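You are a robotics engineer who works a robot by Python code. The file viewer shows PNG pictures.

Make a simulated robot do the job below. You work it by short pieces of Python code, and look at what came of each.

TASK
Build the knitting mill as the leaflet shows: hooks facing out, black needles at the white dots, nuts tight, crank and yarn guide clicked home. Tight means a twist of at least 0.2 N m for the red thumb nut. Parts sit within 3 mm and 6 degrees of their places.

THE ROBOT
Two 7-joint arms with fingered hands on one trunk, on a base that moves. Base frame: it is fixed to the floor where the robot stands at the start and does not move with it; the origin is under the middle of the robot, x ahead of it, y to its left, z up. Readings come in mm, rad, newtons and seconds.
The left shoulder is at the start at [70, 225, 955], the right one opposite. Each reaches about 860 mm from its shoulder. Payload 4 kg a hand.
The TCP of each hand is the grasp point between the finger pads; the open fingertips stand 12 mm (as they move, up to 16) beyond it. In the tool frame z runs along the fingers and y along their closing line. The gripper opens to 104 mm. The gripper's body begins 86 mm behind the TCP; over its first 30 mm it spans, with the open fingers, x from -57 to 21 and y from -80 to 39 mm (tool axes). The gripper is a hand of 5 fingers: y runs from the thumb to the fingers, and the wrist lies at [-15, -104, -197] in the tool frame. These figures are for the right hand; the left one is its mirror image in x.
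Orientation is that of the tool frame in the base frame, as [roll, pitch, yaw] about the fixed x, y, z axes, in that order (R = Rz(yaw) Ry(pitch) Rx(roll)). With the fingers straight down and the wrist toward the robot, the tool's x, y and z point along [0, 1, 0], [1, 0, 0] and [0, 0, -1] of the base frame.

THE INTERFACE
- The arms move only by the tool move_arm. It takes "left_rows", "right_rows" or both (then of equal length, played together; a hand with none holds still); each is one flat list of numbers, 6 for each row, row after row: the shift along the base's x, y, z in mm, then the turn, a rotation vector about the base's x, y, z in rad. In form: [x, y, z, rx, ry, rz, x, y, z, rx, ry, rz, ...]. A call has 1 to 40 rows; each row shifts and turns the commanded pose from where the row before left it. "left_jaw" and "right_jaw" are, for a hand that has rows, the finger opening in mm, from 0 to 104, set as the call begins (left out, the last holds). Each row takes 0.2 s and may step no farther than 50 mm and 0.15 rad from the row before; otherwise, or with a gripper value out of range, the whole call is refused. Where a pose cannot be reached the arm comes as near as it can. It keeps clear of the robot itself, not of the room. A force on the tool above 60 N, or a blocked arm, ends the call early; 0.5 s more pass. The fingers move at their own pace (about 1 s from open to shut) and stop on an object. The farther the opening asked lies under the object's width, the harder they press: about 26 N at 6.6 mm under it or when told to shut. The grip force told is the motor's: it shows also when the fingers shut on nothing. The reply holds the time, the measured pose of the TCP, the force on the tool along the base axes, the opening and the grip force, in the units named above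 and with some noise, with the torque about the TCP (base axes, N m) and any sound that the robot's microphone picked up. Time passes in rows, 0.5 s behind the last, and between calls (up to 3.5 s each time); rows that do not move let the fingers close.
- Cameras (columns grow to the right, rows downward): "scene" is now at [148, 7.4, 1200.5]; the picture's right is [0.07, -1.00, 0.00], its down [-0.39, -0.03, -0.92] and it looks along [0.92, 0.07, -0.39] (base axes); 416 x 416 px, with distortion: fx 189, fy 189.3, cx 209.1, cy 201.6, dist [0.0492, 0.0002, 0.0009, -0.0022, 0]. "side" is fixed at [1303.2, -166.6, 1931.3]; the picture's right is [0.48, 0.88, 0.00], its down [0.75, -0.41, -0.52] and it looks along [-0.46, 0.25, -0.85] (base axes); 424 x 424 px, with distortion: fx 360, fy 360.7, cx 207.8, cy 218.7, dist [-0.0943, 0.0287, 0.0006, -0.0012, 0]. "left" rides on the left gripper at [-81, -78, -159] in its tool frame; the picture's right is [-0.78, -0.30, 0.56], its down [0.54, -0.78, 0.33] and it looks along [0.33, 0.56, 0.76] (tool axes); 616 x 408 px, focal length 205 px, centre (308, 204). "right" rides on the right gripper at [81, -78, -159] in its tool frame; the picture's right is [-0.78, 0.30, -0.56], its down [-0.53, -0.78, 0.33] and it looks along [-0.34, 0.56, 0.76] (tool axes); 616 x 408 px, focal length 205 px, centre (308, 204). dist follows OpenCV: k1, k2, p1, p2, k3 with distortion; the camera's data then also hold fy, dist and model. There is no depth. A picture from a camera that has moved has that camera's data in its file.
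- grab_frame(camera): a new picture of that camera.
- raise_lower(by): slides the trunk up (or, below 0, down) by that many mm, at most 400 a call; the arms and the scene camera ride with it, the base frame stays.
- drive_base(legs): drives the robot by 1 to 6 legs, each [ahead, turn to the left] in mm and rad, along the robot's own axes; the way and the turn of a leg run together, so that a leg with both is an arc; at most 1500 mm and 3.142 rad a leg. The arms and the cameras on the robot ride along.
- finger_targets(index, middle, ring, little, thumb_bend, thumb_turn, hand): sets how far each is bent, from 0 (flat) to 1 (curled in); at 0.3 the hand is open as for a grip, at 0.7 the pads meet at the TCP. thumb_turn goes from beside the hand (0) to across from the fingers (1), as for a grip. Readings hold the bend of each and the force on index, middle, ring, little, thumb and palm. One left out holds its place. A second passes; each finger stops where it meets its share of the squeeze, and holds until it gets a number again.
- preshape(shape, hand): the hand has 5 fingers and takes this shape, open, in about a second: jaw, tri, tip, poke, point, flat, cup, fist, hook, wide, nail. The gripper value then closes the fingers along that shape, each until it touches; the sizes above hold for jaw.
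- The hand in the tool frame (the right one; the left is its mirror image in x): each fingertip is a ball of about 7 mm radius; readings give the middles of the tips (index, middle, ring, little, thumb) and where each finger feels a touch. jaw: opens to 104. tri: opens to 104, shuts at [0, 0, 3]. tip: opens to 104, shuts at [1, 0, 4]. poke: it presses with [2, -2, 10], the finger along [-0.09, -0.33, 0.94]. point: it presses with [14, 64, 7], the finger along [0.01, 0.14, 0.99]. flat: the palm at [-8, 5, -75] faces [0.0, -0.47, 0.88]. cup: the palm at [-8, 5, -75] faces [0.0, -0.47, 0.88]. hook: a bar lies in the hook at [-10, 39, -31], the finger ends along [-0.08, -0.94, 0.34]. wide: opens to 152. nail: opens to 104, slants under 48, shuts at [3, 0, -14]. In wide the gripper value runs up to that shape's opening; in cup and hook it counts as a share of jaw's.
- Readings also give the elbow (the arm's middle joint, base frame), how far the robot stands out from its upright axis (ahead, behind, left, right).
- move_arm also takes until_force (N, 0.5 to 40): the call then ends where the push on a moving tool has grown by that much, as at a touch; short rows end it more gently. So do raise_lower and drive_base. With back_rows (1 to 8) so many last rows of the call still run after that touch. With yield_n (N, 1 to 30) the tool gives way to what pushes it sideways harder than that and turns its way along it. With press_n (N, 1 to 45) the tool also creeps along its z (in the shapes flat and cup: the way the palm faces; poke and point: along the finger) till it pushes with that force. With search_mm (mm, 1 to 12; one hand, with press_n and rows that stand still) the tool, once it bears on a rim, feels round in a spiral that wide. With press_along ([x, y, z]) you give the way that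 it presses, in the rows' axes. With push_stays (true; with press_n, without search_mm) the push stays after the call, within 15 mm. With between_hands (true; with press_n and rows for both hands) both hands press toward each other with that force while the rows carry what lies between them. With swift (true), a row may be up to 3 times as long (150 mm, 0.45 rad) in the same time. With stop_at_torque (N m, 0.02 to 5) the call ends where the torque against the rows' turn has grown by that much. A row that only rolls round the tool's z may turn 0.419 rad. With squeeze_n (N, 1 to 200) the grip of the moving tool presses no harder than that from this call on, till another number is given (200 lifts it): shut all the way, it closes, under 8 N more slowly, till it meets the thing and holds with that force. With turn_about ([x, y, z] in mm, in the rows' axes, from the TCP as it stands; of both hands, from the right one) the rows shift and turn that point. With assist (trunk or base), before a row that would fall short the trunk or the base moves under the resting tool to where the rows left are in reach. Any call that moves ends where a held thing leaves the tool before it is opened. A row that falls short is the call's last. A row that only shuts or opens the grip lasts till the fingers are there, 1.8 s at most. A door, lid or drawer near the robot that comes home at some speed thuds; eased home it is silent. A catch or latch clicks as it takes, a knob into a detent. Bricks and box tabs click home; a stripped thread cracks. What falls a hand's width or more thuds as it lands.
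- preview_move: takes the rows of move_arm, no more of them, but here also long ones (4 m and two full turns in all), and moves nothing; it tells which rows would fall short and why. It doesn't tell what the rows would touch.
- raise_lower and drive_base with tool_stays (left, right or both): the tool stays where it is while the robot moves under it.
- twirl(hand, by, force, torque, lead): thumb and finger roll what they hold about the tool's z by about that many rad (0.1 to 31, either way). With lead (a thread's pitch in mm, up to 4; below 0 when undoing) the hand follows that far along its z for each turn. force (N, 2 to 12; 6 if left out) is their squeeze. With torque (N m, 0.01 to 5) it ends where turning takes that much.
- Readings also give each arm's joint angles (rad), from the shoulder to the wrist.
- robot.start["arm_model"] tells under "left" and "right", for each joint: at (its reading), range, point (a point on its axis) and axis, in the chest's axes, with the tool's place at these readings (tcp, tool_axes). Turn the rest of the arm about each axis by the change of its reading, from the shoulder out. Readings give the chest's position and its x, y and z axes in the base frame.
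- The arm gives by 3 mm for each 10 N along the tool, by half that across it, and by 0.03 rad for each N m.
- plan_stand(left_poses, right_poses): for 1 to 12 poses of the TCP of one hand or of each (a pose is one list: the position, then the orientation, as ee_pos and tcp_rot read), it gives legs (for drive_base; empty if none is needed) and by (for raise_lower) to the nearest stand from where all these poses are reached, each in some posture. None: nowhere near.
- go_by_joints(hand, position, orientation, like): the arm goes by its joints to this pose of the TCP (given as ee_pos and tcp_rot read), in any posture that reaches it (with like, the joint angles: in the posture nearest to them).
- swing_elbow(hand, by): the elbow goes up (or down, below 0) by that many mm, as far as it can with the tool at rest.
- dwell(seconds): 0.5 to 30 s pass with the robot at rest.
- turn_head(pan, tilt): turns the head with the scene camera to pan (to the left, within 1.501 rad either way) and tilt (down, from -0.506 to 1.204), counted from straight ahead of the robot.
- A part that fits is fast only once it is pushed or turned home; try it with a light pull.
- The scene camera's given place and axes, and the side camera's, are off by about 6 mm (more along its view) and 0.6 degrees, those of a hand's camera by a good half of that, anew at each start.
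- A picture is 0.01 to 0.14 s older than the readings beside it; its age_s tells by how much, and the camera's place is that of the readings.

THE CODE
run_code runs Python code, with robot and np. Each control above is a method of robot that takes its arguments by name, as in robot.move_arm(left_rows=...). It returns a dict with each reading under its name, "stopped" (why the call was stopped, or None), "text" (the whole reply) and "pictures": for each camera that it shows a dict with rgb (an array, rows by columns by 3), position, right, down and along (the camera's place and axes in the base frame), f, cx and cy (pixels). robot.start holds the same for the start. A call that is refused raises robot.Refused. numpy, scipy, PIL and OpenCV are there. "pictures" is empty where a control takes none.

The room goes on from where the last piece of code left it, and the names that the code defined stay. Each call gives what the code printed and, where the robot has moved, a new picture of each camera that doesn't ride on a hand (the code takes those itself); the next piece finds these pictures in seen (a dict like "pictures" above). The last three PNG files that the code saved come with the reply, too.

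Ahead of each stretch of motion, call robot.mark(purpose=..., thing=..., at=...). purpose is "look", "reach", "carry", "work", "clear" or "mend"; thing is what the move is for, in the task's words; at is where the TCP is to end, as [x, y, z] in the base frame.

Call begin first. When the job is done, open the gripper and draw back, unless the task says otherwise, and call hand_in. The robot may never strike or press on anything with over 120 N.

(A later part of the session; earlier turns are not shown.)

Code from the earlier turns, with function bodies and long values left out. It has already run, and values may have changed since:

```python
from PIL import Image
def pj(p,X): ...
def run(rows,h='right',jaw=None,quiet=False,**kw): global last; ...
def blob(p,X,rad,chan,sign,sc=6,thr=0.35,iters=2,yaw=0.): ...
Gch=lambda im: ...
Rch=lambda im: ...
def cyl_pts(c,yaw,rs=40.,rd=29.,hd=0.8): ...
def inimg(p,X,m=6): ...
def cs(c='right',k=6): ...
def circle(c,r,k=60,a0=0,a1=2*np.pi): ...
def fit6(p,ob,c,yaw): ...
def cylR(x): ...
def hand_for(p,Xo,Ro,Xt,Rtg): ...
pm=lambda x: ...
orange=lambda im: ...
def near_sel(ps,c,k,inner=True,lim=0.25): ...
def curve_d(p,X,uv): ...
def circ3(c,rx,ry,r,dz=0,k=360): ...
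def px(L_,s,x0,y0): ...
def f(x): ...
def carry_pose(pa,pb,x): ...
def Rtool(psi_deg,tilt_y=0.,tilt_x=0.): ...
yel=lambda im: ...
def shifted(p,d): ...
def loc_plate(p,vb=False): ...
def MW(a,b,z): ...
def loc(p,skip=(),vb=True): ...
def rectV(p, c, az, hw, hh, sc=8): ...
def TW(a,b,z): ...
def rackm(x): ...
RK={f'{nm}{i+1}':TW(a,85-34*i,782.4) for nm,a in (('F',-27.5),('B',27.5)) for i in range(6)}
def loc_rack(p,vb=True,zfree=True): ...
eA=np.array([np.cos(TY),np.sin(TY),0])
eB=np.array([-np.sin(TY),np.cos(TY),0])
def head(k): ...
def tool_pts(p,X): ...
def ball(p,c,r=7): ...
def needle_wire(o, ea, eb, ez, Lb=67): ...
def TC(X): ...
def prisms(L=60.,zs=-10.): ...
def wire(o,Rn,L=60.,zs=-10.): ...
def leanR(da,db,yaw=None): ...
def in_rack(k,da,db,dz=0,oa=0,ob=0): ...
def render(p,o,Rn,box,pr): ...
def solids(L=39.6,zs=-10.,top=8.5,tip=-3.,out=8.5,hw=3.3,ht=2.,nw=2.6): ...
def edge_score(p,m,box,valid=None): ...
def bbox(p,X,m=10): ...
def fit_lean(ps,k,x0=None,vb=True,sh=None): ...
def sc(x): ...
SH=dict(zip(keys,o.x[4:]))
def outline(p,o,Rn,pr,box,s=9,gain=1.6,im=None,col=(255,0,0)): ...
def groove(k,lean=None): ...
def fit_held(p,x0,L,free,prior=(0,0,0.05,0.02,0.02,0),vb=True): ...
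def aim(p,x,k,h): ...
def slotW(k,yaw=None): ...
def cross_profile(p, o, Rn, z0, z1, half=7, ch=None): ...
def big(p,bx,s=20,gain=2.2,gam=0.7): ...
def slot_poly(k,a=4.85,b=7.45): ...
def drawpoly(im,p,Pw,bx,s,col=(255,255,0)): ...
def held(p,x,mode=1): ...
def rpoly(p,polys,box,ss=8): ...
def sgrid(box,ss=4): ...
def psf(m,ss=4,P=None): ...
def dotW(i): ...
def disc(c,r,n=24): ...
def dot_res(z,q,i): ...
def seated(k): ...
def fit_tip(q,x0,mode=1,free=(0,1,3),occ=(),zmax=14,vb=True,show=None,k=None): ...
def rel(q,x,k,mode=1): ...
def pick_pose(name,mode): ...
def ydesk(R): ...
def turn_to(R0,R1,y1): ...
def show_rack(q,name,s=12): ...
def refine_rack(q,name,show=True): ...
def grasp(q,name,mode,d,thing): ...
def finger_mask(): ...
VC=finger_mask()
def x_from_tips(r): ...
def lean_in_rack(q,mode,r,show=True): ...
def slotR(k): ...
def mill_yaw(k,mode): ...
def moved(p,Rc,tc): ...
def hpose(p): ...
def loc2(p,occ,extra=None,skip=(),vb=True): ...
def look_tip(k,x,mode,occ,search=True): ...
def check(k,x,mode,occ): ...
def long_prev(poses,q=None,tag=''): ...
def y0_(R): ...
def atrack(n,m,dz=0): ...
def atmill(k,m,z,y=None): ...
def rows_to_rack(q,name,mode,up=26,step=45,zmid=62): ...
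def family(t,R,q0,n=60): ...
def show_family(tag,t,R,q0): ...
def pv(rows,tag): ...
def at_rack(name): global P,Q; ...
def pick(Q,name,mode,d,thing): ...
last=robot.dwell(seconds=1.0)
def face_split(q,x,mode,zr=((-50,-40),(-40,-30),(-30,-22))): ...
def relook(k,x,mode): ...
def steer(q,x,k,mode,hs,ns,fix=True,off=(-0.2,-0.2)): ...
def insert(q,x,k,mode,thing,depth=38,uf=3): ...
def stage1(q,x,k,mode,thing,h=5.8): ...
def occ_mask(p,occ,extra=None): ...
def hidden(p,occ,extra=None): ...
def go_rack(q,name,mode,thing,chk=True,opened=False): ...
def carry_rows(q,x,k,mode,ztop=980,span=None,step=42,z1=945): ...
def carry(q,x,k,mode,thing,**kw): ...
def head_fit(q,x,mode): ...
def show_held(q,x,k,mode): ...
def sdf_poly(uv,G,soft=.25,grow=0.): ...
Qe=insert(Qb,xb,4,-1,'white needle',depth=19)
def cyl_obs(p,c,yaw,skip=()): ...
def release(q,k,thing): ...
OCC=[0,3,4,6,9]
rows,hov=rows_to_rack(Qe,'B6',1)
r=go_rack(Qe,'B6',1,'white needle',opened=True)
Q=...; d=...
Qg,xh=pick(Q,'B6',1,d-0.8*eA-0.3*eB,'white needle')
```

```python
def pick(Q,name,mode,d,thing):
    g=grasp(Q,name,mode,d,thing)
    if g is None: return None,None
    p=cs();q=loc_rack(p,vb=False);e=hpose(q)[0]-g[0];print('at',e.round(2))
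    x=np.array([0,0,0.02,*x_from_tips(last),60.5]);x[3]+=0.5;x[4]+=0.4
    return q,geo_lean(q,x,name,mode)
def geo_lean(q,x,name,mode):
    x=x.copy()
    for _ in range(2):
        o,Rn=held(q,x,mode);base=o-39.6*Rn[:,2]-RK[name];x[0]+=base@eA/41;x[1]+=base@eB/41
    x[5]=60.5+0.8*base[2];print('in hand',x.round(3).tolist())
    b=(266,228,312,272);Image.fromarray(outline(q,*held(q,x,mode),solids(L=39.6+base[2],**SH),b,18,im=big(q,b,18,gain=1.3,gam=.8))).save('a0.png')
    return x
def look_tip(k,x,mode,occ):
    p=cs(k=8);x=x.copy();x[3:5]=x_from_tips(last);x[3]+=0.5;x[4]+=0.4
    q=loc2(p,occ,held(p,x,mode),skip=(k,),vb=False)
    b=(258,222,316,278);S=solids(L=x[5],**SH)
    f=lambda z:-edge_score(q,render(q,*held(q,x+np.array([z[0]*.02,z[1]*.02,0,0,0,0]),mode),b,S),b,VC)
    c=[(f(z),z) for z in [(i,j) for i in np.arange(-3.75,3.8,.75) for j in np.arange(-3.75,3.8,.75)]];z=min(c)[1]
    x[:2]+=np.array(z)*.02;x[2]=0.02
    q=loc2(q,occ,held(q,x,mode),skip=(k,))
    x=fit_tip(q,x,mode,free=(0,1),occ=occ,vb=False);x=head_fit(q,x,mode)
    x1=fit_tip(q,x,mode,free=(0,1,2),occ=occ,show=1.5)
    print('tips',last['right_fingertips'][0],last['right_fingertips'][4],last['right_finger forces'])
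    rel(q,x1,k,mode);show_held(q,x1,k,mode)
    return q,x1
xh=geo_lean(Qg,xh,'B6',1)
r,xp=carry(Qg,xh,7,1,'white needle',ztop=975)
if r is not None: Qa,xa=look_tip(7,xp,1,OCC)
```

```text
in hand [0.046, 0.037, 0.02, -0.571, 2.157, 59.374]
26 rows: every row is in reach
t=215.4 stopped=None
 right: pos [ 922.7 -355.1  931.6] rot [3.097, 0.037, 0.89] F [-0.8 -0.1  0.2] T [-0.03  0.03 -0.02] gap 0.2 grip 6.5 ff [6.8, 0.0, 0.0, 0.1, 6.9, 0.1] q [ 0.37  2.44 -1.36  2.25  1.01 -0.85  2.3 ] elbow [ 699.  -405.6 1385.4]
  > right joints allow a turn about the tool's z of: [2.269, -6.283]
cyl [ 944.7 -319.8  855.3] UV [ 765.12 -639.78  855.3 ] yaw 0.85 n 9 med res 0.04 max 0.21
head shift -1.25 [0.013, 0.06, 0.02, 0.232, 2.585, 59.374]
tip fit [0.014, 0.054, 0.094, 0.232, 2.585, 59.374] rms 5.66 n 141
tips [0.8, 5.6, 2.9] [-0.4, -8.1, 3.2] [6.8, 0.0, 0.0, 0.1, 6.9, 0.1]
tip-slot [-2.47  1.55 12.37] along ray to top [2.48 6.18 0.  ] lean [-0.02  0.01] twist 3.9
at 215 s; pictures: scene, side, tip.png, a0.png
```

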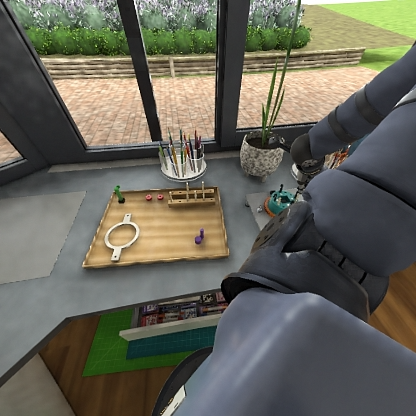

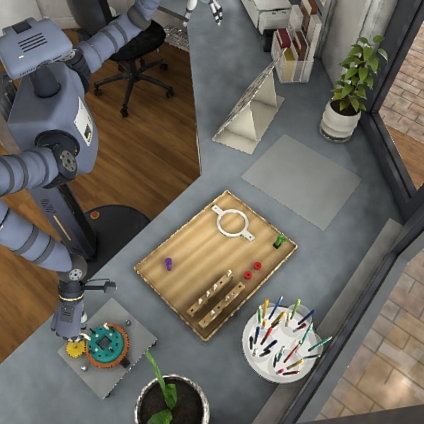

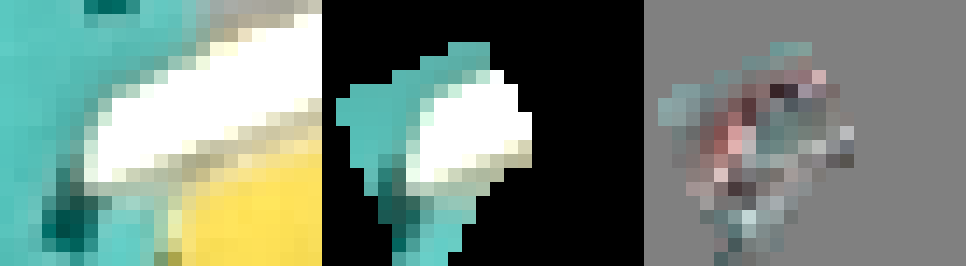

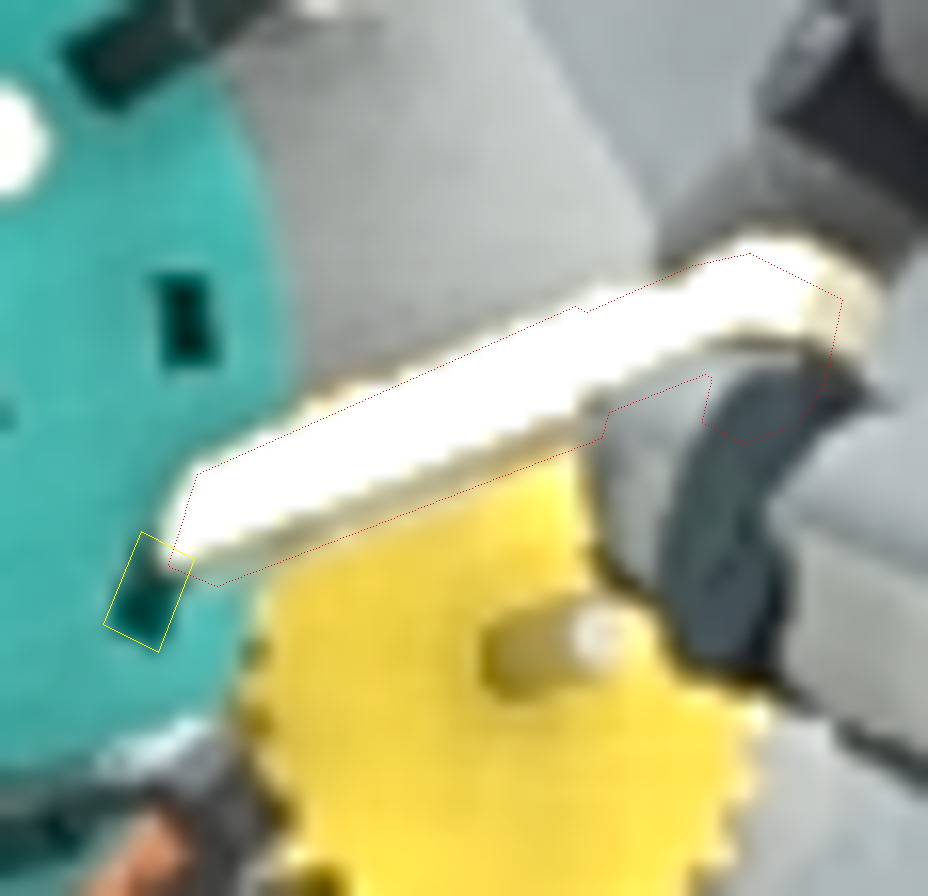

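```python
xa[5]=58.9;xa[2]=0.045;xa=fit_tip(Qa,xa,1,free=(0,1),occ=OCC);rel(Qa,xa,7)
Qb,xb=stage1(Qa,xa,7,1,'white needle',h=6.5)
```

```text
tip fit [0.016, 0.061, 0.045, 0.232, 2.585, 58.9] rms 6.13 n 140
tip-slot [-2.62  1.31 12.85] along ray to top [2.52 6.12 0.  ] lean [-0.02  0.02] twist 1.1
as before: tip-slot [-0.43 -0.92  6.72] along ray to top [2.27 1.61 0.  ] lean [-0.02  0.01] twist 1.2
tip fit [0.017, 0.061, 0.045, 0.232, 2.585, 58.9] rms 6.22 n 144
change mm [-0.07 -0.02]
tip-slot [-0.5  -0.94  6.72] along ray to top [2.2  1.59 0.  ] lean [-0.02  0.02] twist 1.2
hand error [-0.43  0.77  0.22]
at 216 s; pictures: scene, side, tip.png, a0.png
```

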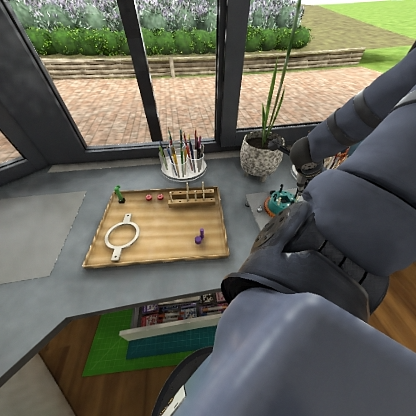

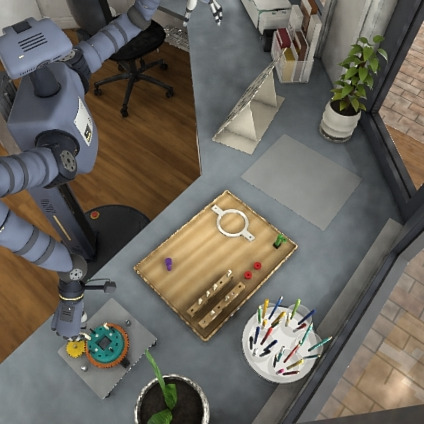

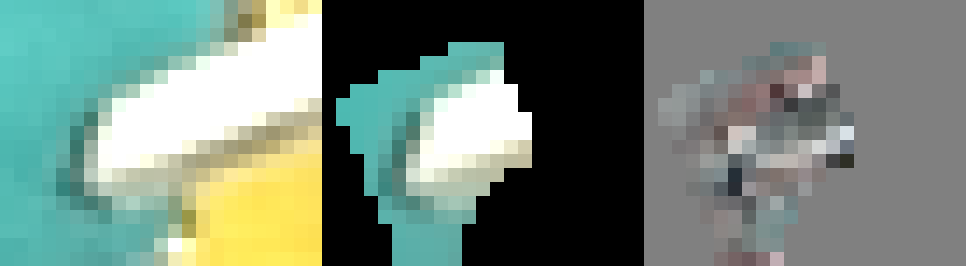

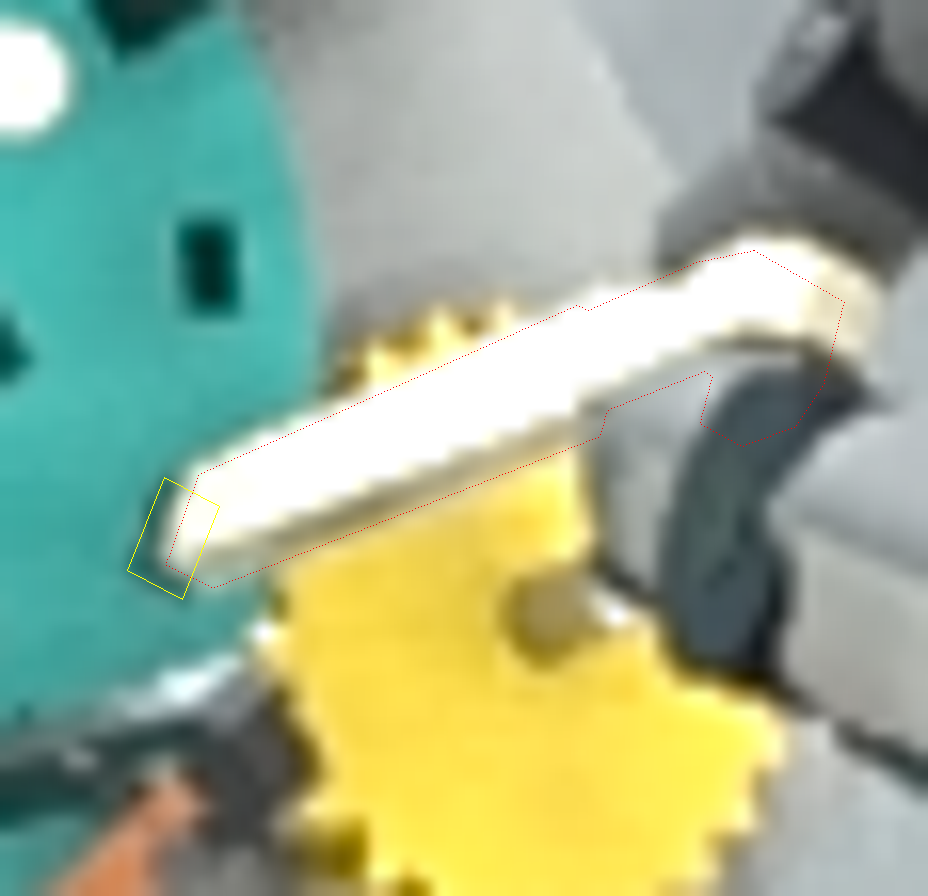

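```python
def insert_w(q,x,k,mode):
    return insert(q,x,k,mode,'white needle',depth=18.5-(60.5-x[5]))
Qe=insert_w(Qb,xb,7,1)
```

```text
t 218.5 F [-0.2, 0.3, 0.8]
cyl [ 944.7 -319.8  855.3] UV [ 765.12 -639.78  855.3 ] yaw 0.85 n 9 med res 0.05 max 0.25
tip-slot [  0.66  -0.28 -17.72] along ray to top [-6.42 -6.97  0.  ] lean [-0.02  0.01] twist 1.2
tips [0.8, 5.6, 2.9] [-0.4, -8.1, 3.2] [6.9, 0.0, 0.0, 0.1, 7.0, 0.0]
at 219 s; pictures: scene, side, a0.png
```

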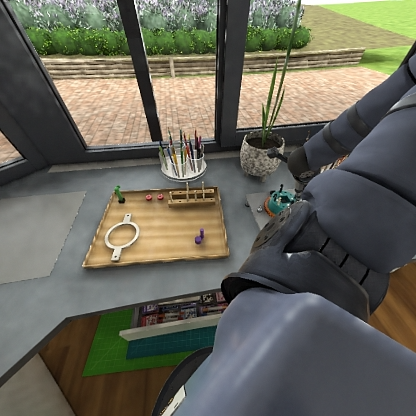

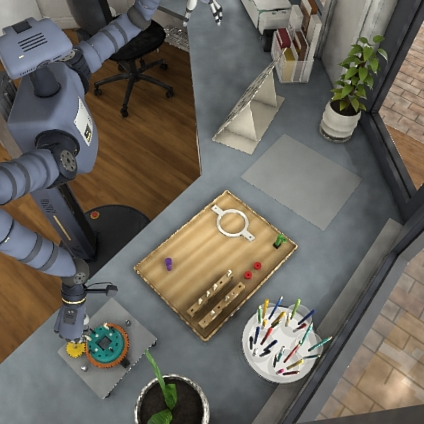

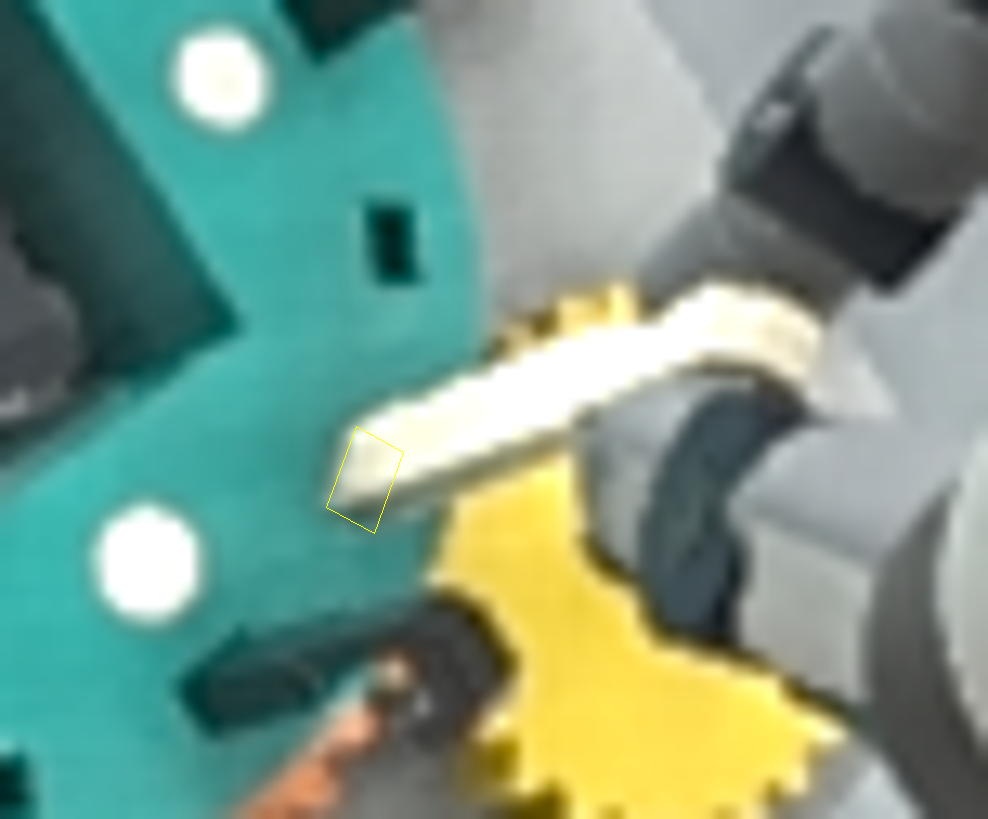

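```python
release(Qe,7,'white needle');OCC=[0,3,4,6,7,9]
for nm in ('F5','F4'):
    rows,hov=rows_to_rack(Qe,nm,-1);pv(rows+[[0,0,-9,0,0,0]]*2,nm)
```

```text
F [-0.6, 0.0, -0.3] [0.0, 0.0, 0.0, 0.0, 0.1, 0.0]
F5 13 every row is in reach
F4 13 every row is in reach
at 220 s; pictures: scene, side, a0.png
```

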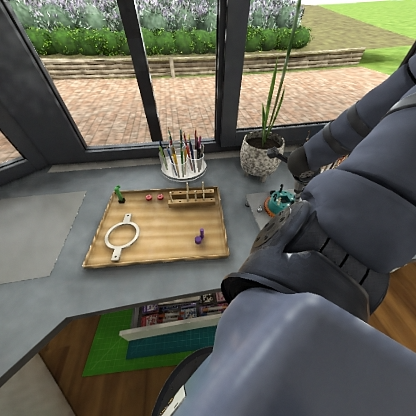

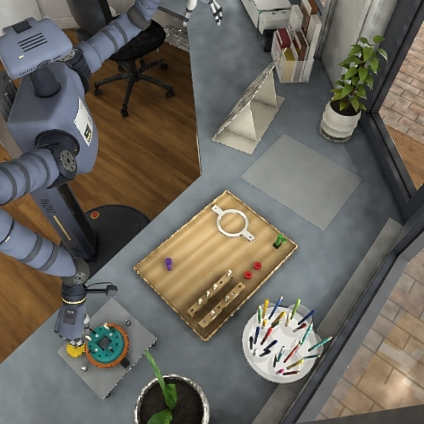

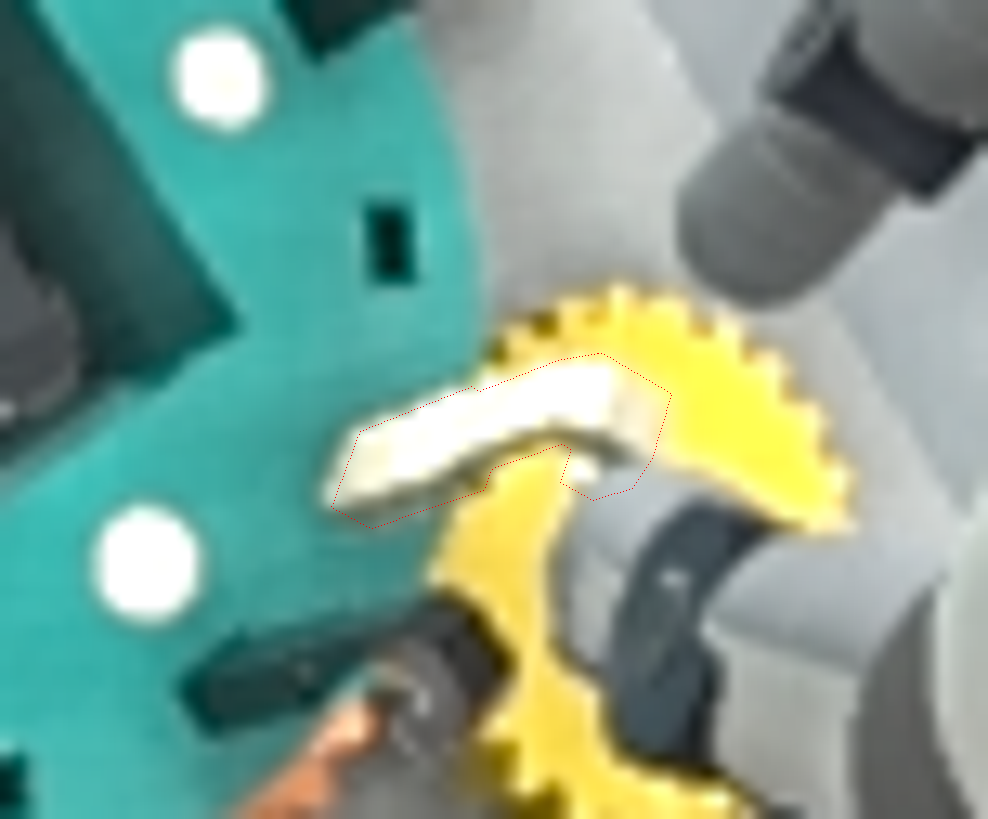

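```python
r=go_rack(Qe,'F5',-1,'white needle',opened=True)
if r is not None: Q,d=at_rack('F5')
```

```text
13 rows: every row is in reach
t=223.2 stopped=None
 right: pos [956.2  -7.2 846.3] rot [-3.14, 0.0, 0.296] F [-1.1  0.2 -0.6] T [-0.02 -0.01 -0.01] gap 12.7 grip 0.1 ff [0.0, 0.0, 0.1, 0.1, 0.1, 0.1] q [-1.13  2.29  0.39  1.38  1.81 -1.45  2.72] elbow [ 829.  -142.7 1236.1]
  > right joints allow a turn about the tool's z of: [0.349, -4.014]
  n [128] med 0.05 inl 125
  rack shift [-0.5   1.98  3.61] yaw 0.17
needle fit [-0.65 -0.45 -0.39  0.53] head off a,b -0.97 -0.01 score 0.629
hover [954.9  -5.4 849.8]
at 223 s; pictures: scene, side, a0.png
```

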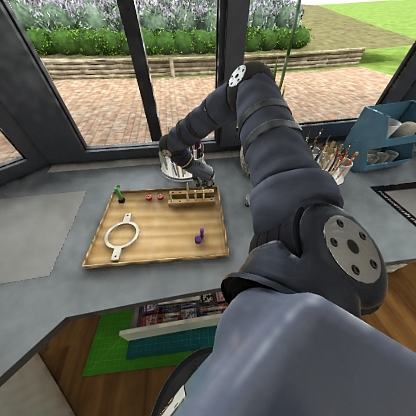

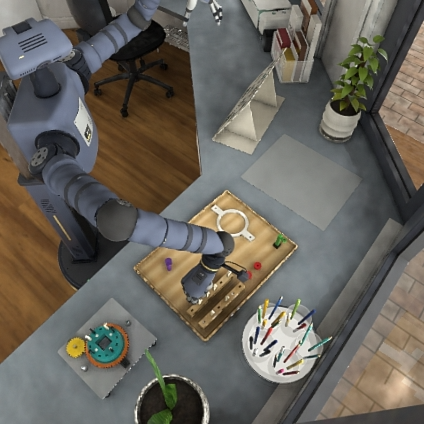

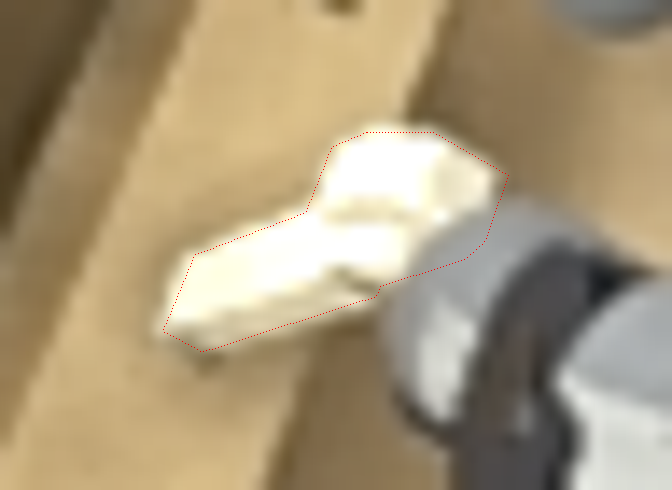

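```python
Qg,xh=pick(Q,'F5',-1,d,'white needle')
for kw in [dict(ztop=972),dict(ztop=972,span=(.12,.7)),dict(ztop=972,span=(.12,.55))]:
    pv(carry_rows(Qg,xh,5,-1,**kw)[0]+[[0,0,-30,0,0,0]],str(kw))
```

```text
t 226.5 gap 0.0 ff [6.6, 0.0, 0.0, 0.0, 6.6, 0.0] tips [2.2, 5.9, 3.7] [-0.1, -9.2, 3.1] touch [1.1, 1.2, 4.4] [0.1, -4.6, 3.0] F [0.1, -0.5, 0.6]
at [ 0.11 -0.52 -1.38]
in hand [0.054, 0.003, 0.02, 0.2, 1.3, 59.575]
{'ztop': 972} 27 every row is in reach
{'ztop': 972, 'span': (0.12, 0.7)} 29 every row is in reach
{'ztop': 972, 'span': (0.12, 0.55)} 31 every row is in reach
at 226 s; pictures: scene, side, a0.png
```

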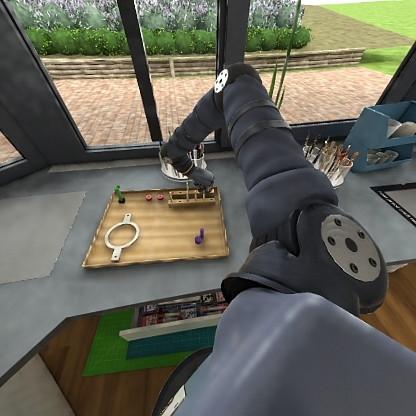

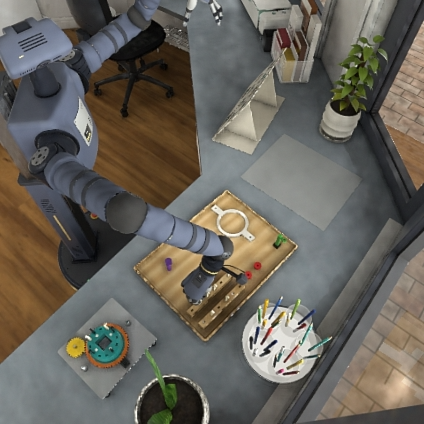

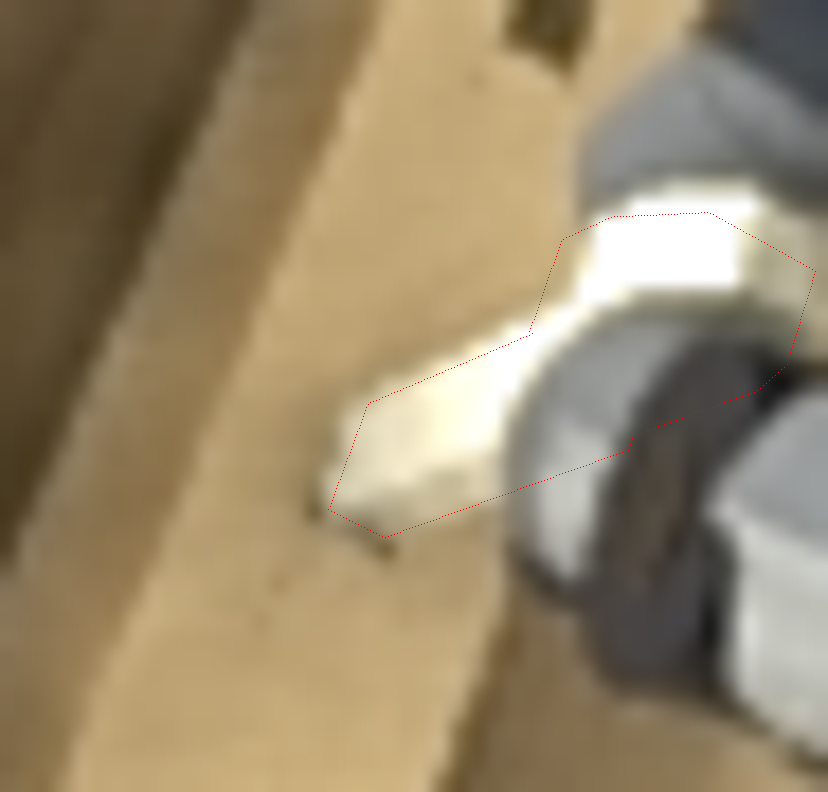

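```python
xh[5]=58.8
r,xp=carry(Qg,xh,5,-1,'white needle',ztop=972,span=(.12,.7))
if r is not None:
    P=cs();Image.fromarray(P['rgb']).crop((200,170,380,330)).resize((1080,960),Image.BICUBIC).save('a1.png')
    Qa,xa=look_tip(5,xp,-1,OCC)
```

```text
29 rows: every row is in reach
t=232.6 stopped=None
 right: pos [ 903.3 -312.   927.6] rot [3.117, -0.042, 2.985] F [ 0.1 -0.3 -0.4] T [-0.03 -0.01 -0.01] gap 0.0 grip 7.0 ff [6.5, 0.0, 0.0, 0.0, 6.5, 0.0] q [ 0.41  2.37 -1.67  1.8   0.4   0.83  0.99] elbow [ 713.1 -416.7 1357.4]
  > right joints allow a turn about the tool's z of: [3.491, -6.283]
cyl [ 944.7 -319.8  855.3] UV [ 765.13 -639.78  855.3 ] yaw 0.85 n 3 med res 0.01 max 0.06
head shift -1.0 [0.076, -0.078, 0.02, 0.706, 1.998, 58.8]
tip fit [0.076, -0.077, 0.008, 0.706, 1.998, 58.8] rms 4.83 n 165
tips [1.7, 6.0, 5.3] [-0.1, -9.2, 3.1] [6.5, 0.0, 0.0, 0.0, 6.5, 0.0]
tip-slot [-0.47  2.02  9.41] along ray to top [-3.85 -1.15  0.  ] lean [ 0.03 -0.05] twist -1.1
at 233 s; pictures: scene, side, a1.png, tip.png, a0.png
```

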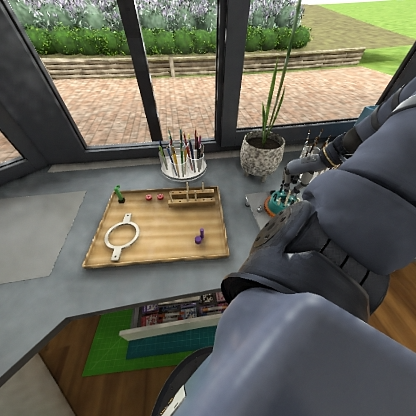

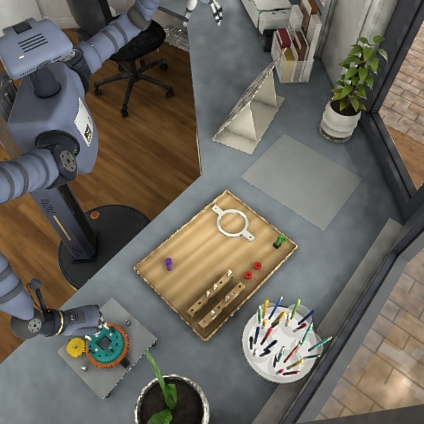

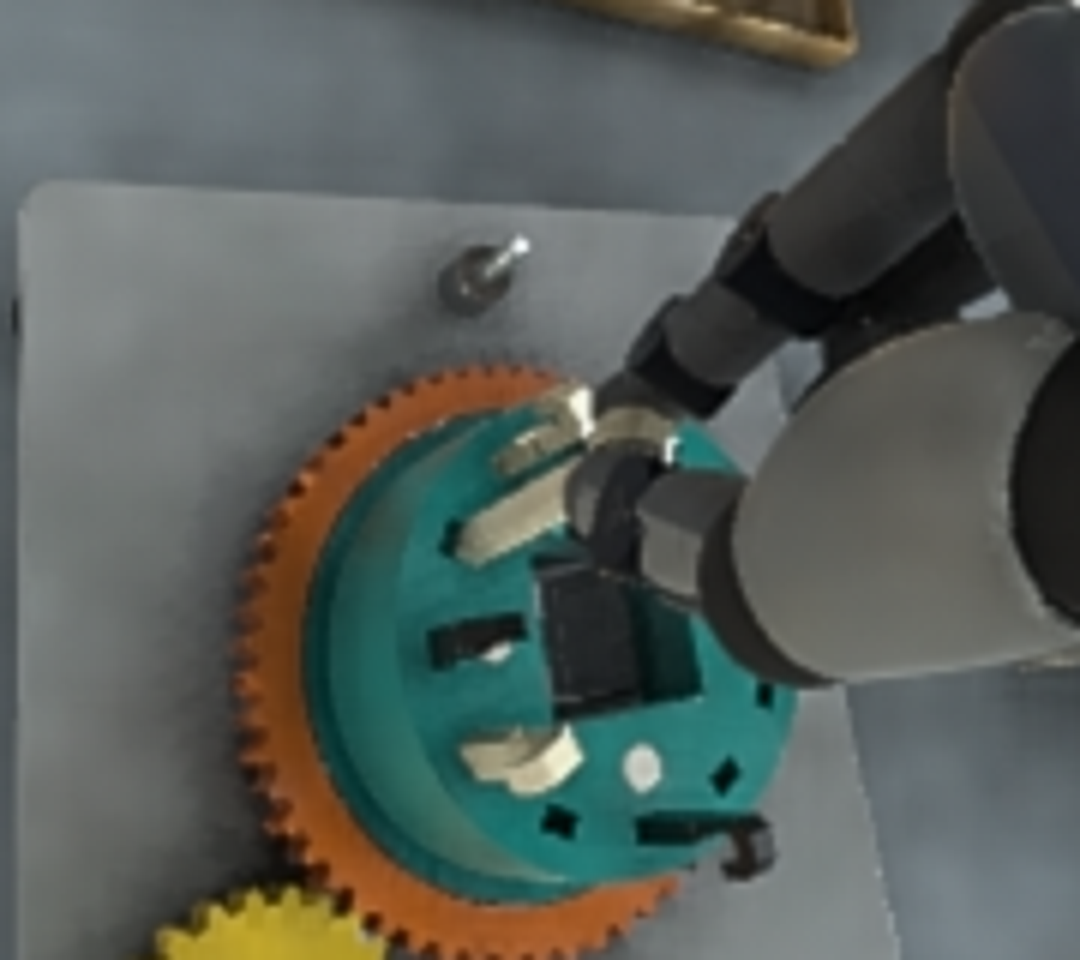

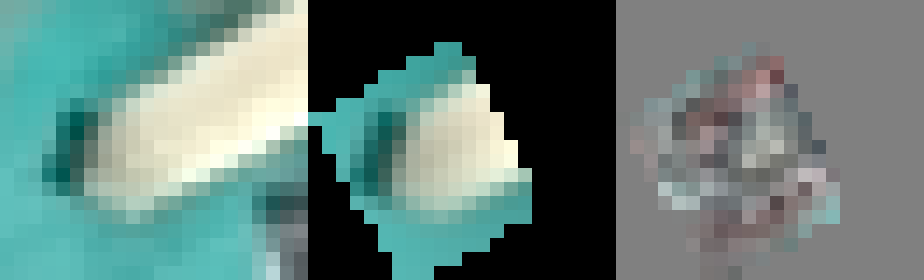

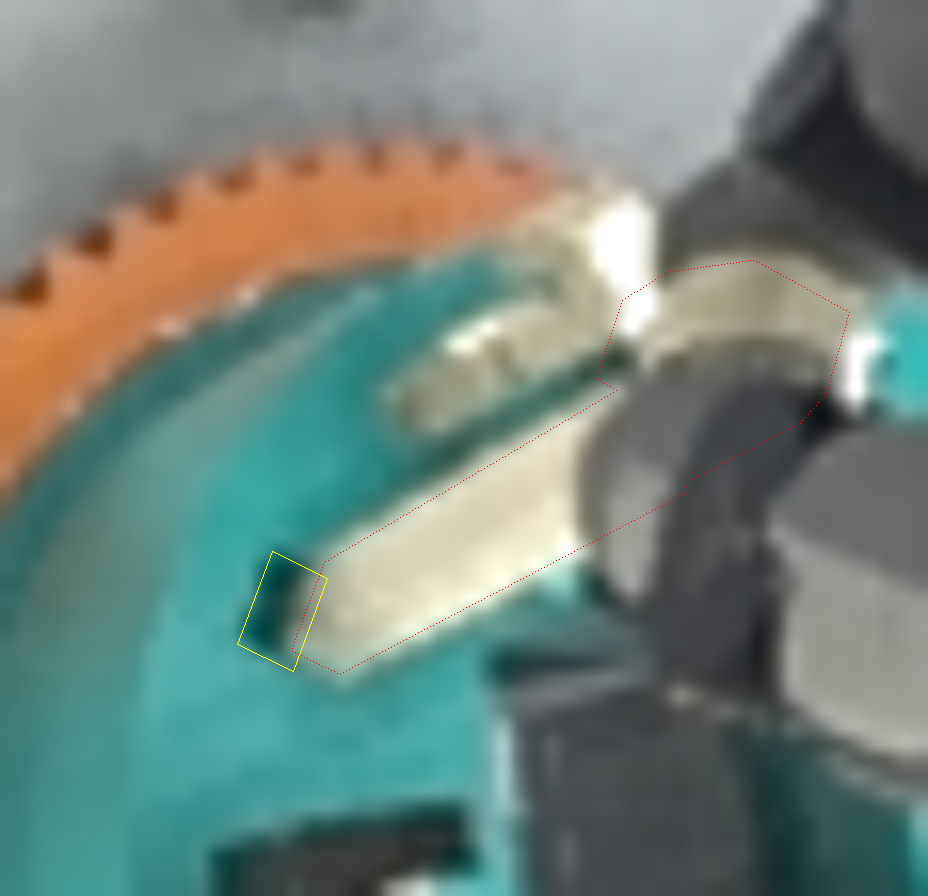

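```python
Qb,xb=stage1(Qa,xa,5,-1,'white needle',h=6.8)
```

```text
as before: tip-slot [ 0.83 -0.11  7.28] along ray to top [-1.66 -2.9   0.  ] lean [ 0.01 -0.01] twist -1.1
tip fit [0.075, -0.076, 0.008, 0.706, 1.998, 58.8] rms 4.32 n 160
change mm [ 0.07 -0.07]
tip-slot [ 0.9  -0.18  7.28] along ray to top [-1.59 -2.97  0.  ] lean [ 0.01 -0.01] twist -1.1
hand error [-0.95  0.67  0.47]
at 233 s; pictures: scene, side, tip.png, a0.png
```

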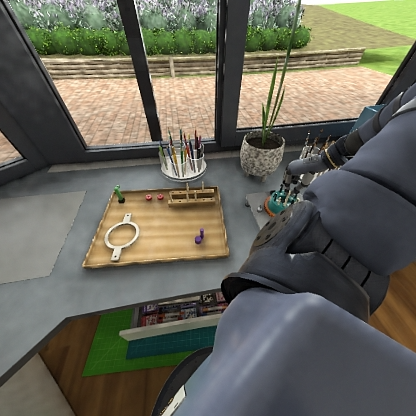

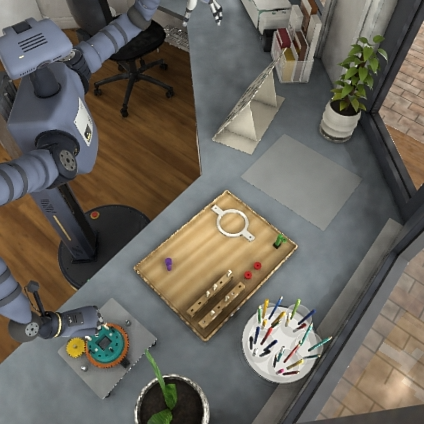

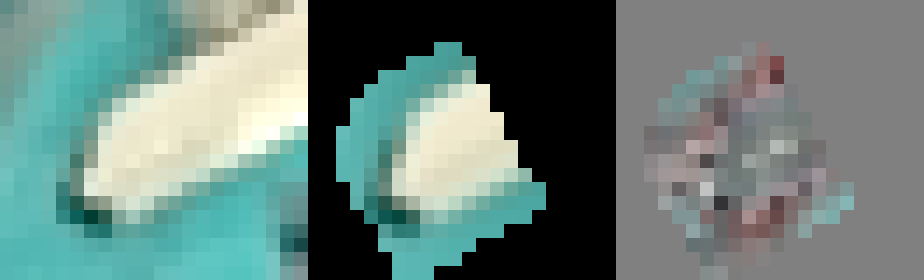

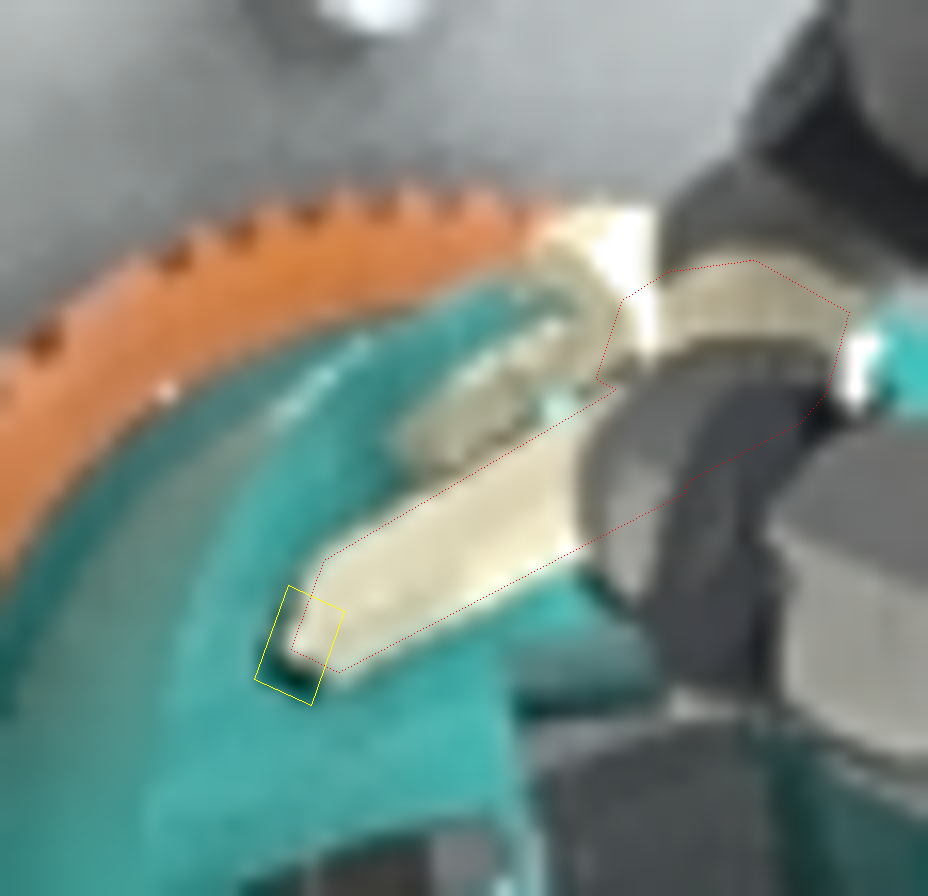

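```python
Qe=insert_w(Qb,xb,5,-1)
```

```text
t 235.7 F [-0.4, 0.5, 0.0]
cyl [ 944.7  -319.8   855.31] UV [ 765.12 -639.78  855.31] yaw 0.85 n 3 med res 0.03 max 0.11
tip-slot [  1.61  -0.37 -15.03] along ray to top [6.72 5.45 0.  ] lean [ 0.01 -0.01] twist -0.9
tips [1.7, 6.0, 5.3] [-0.1, -9.2, 3.1] [6.6, 0.1, 0.0, 0.0, 6.4, 0.0]
at 236 s; pictures: scene, side, a0.png
```

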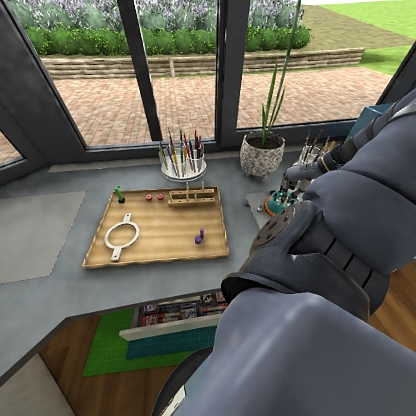

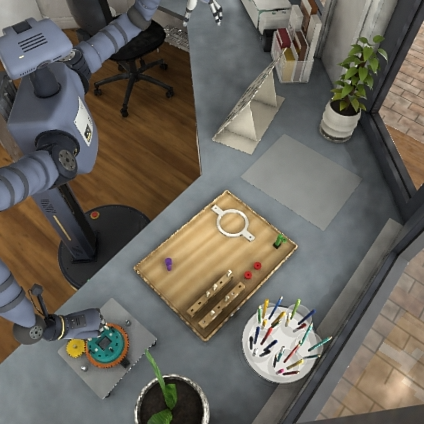

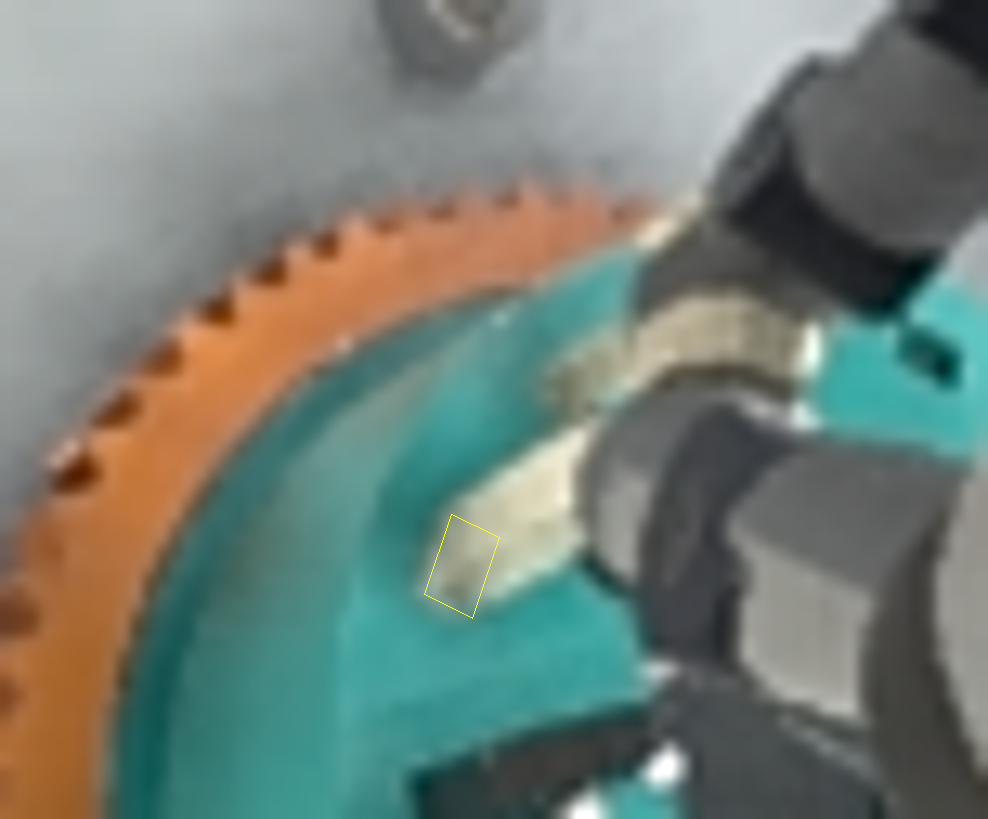

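```python
release(Qe,5,'white needle');OCC=[0,3,4,5,6,7,9]
for nm in ('B5','F4','B3','F3','F1'):
    rows,hov=rows_to_rack(Qe,nm,1);pv(rows+[[0,0,-9,0,0,0]]*2,nm)
```

```text
F [0.3, -0.5, 0.5] [0.0, 0.1, 0.0, 0.0, 0.1, 0.0]
B5 13 every row is in reach
F4 13 every row is in reach
B3 14 every row is in reach
F3 13 every row is in reach
F1 15 every row is in reach
at 237 s; pictures: scene, side, a0.png
```

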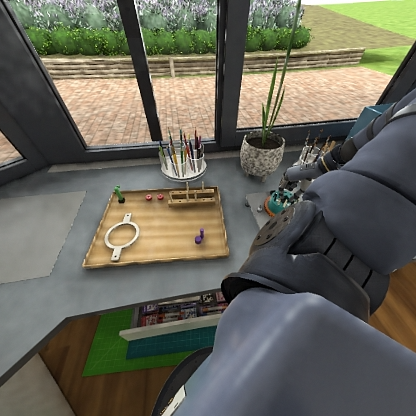

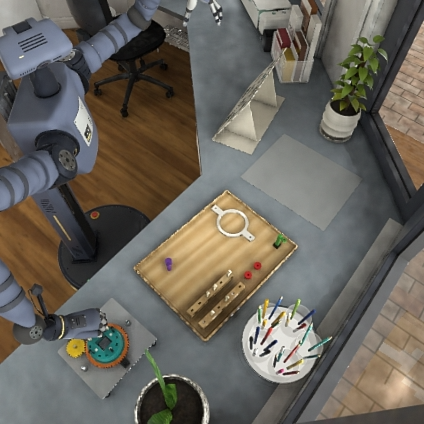

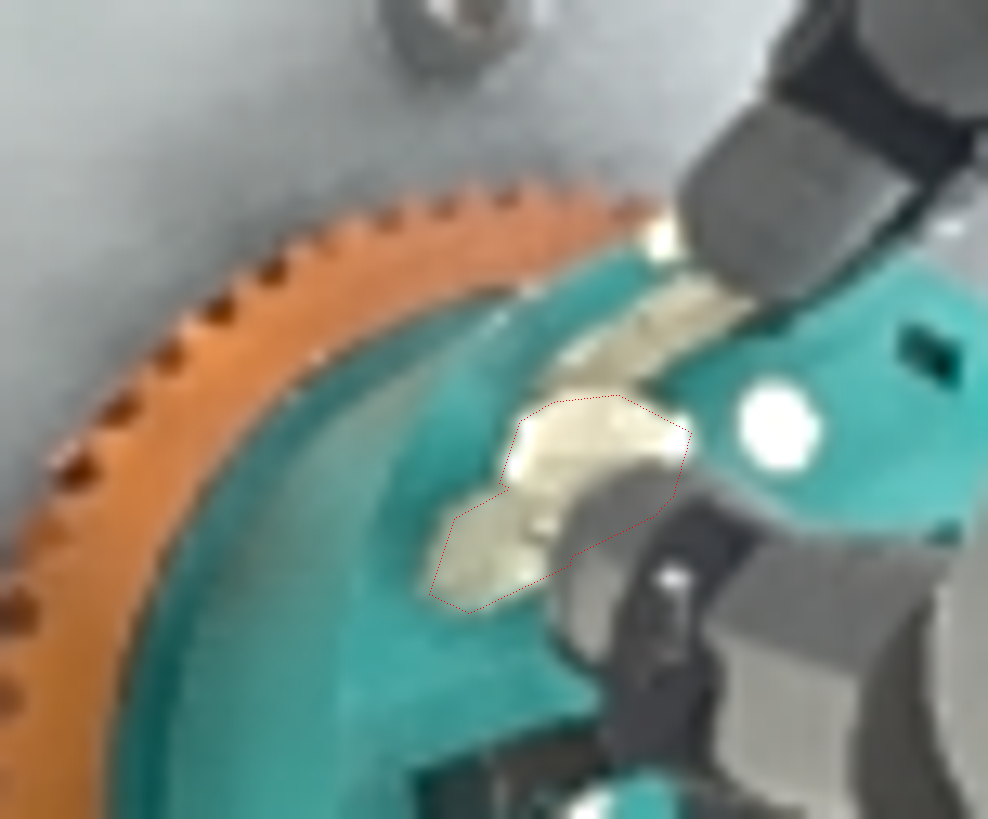

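```python
r=go_rack(Qe,'B5',1,'white needle',opened=True)
if r is not None: Q,d=at_rack('B5')
```

```text
13 rows: every row is in reach
t=240.1 stopped=None
 right: pos [1008.9   12.3  843.3] rot [3.139, 0.0, -2.847] F [ 0.6  0.7 -0.4] T [ 0.   -0.02  0.02] gap 14.0 grip 0.1 ff [0.1, 0.0, 0.0, 0.1, 0.0, 0.1] q [-1.    2.03  0.07  1.11  0.09  0.84  1.38] elbow [ 847.5 -231.3 1218.2]
  > right joints allow a turn about the tool's z of: [2.967, -0.175]
  n [182] med 0.09 inl 171
  rack shift [-0.24  1.09  2.17] yaw 0.1
needle fit [ 0.47  0.35 -0.16  0.02] head off a,b 0.34 0.37 score 0.647
hover [1007.6   12.2  844.8]
at 240 s; pictures: scene, side, a0.png
```

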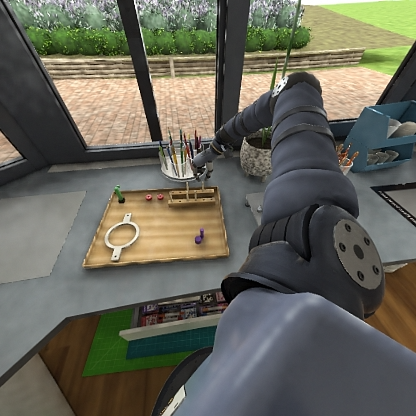

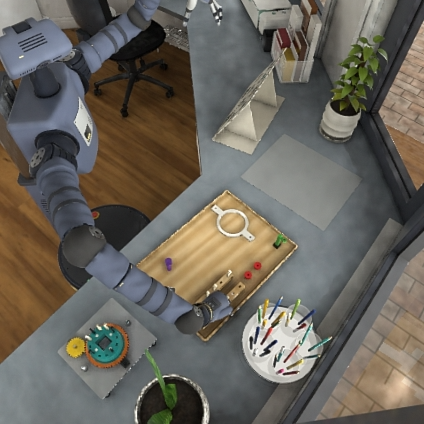

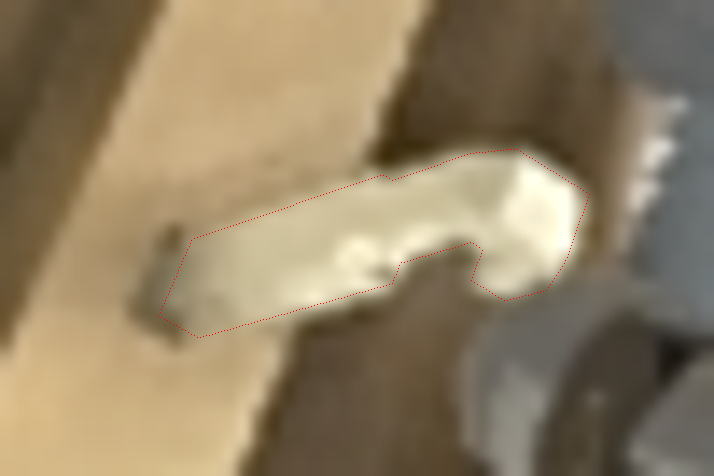

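```python
Qg,xh=pick(Q,'B5',1,d-0.8*eA-0.3*eB,'white needle')
for kw in [dict(ztop=978),dict(ztop=978,span=(.12,.7))]:
    pv(carry_rows(Qg,xh,8,1,**kw)[0]+[[0,0,-30,0,0,0]],str(kw))
```

```text
t 242.9 gap 0.0 ff [6.7, 0.0, 0.0, 0.0, 6.4, 0.0] tips [1.4, 6.7, 5.3] [-0.6, -9.5, 3.2] touch [1.0, 0.7, 4.6] [-0.3, -3.6, 2.4] F [0.4, -0.5, -0.1]
at [0.24 0.12 0.89]
in hand [0.061, -0.012, 0.02, -0.45, 1.55, 61.437]
{'ztop': 978} 22 every row is in reach
{'ztop': 978, 'span': (0.12, 0.7)} 25 every row is in reach
at 243 s; pictures: scene, side, a0.png
```

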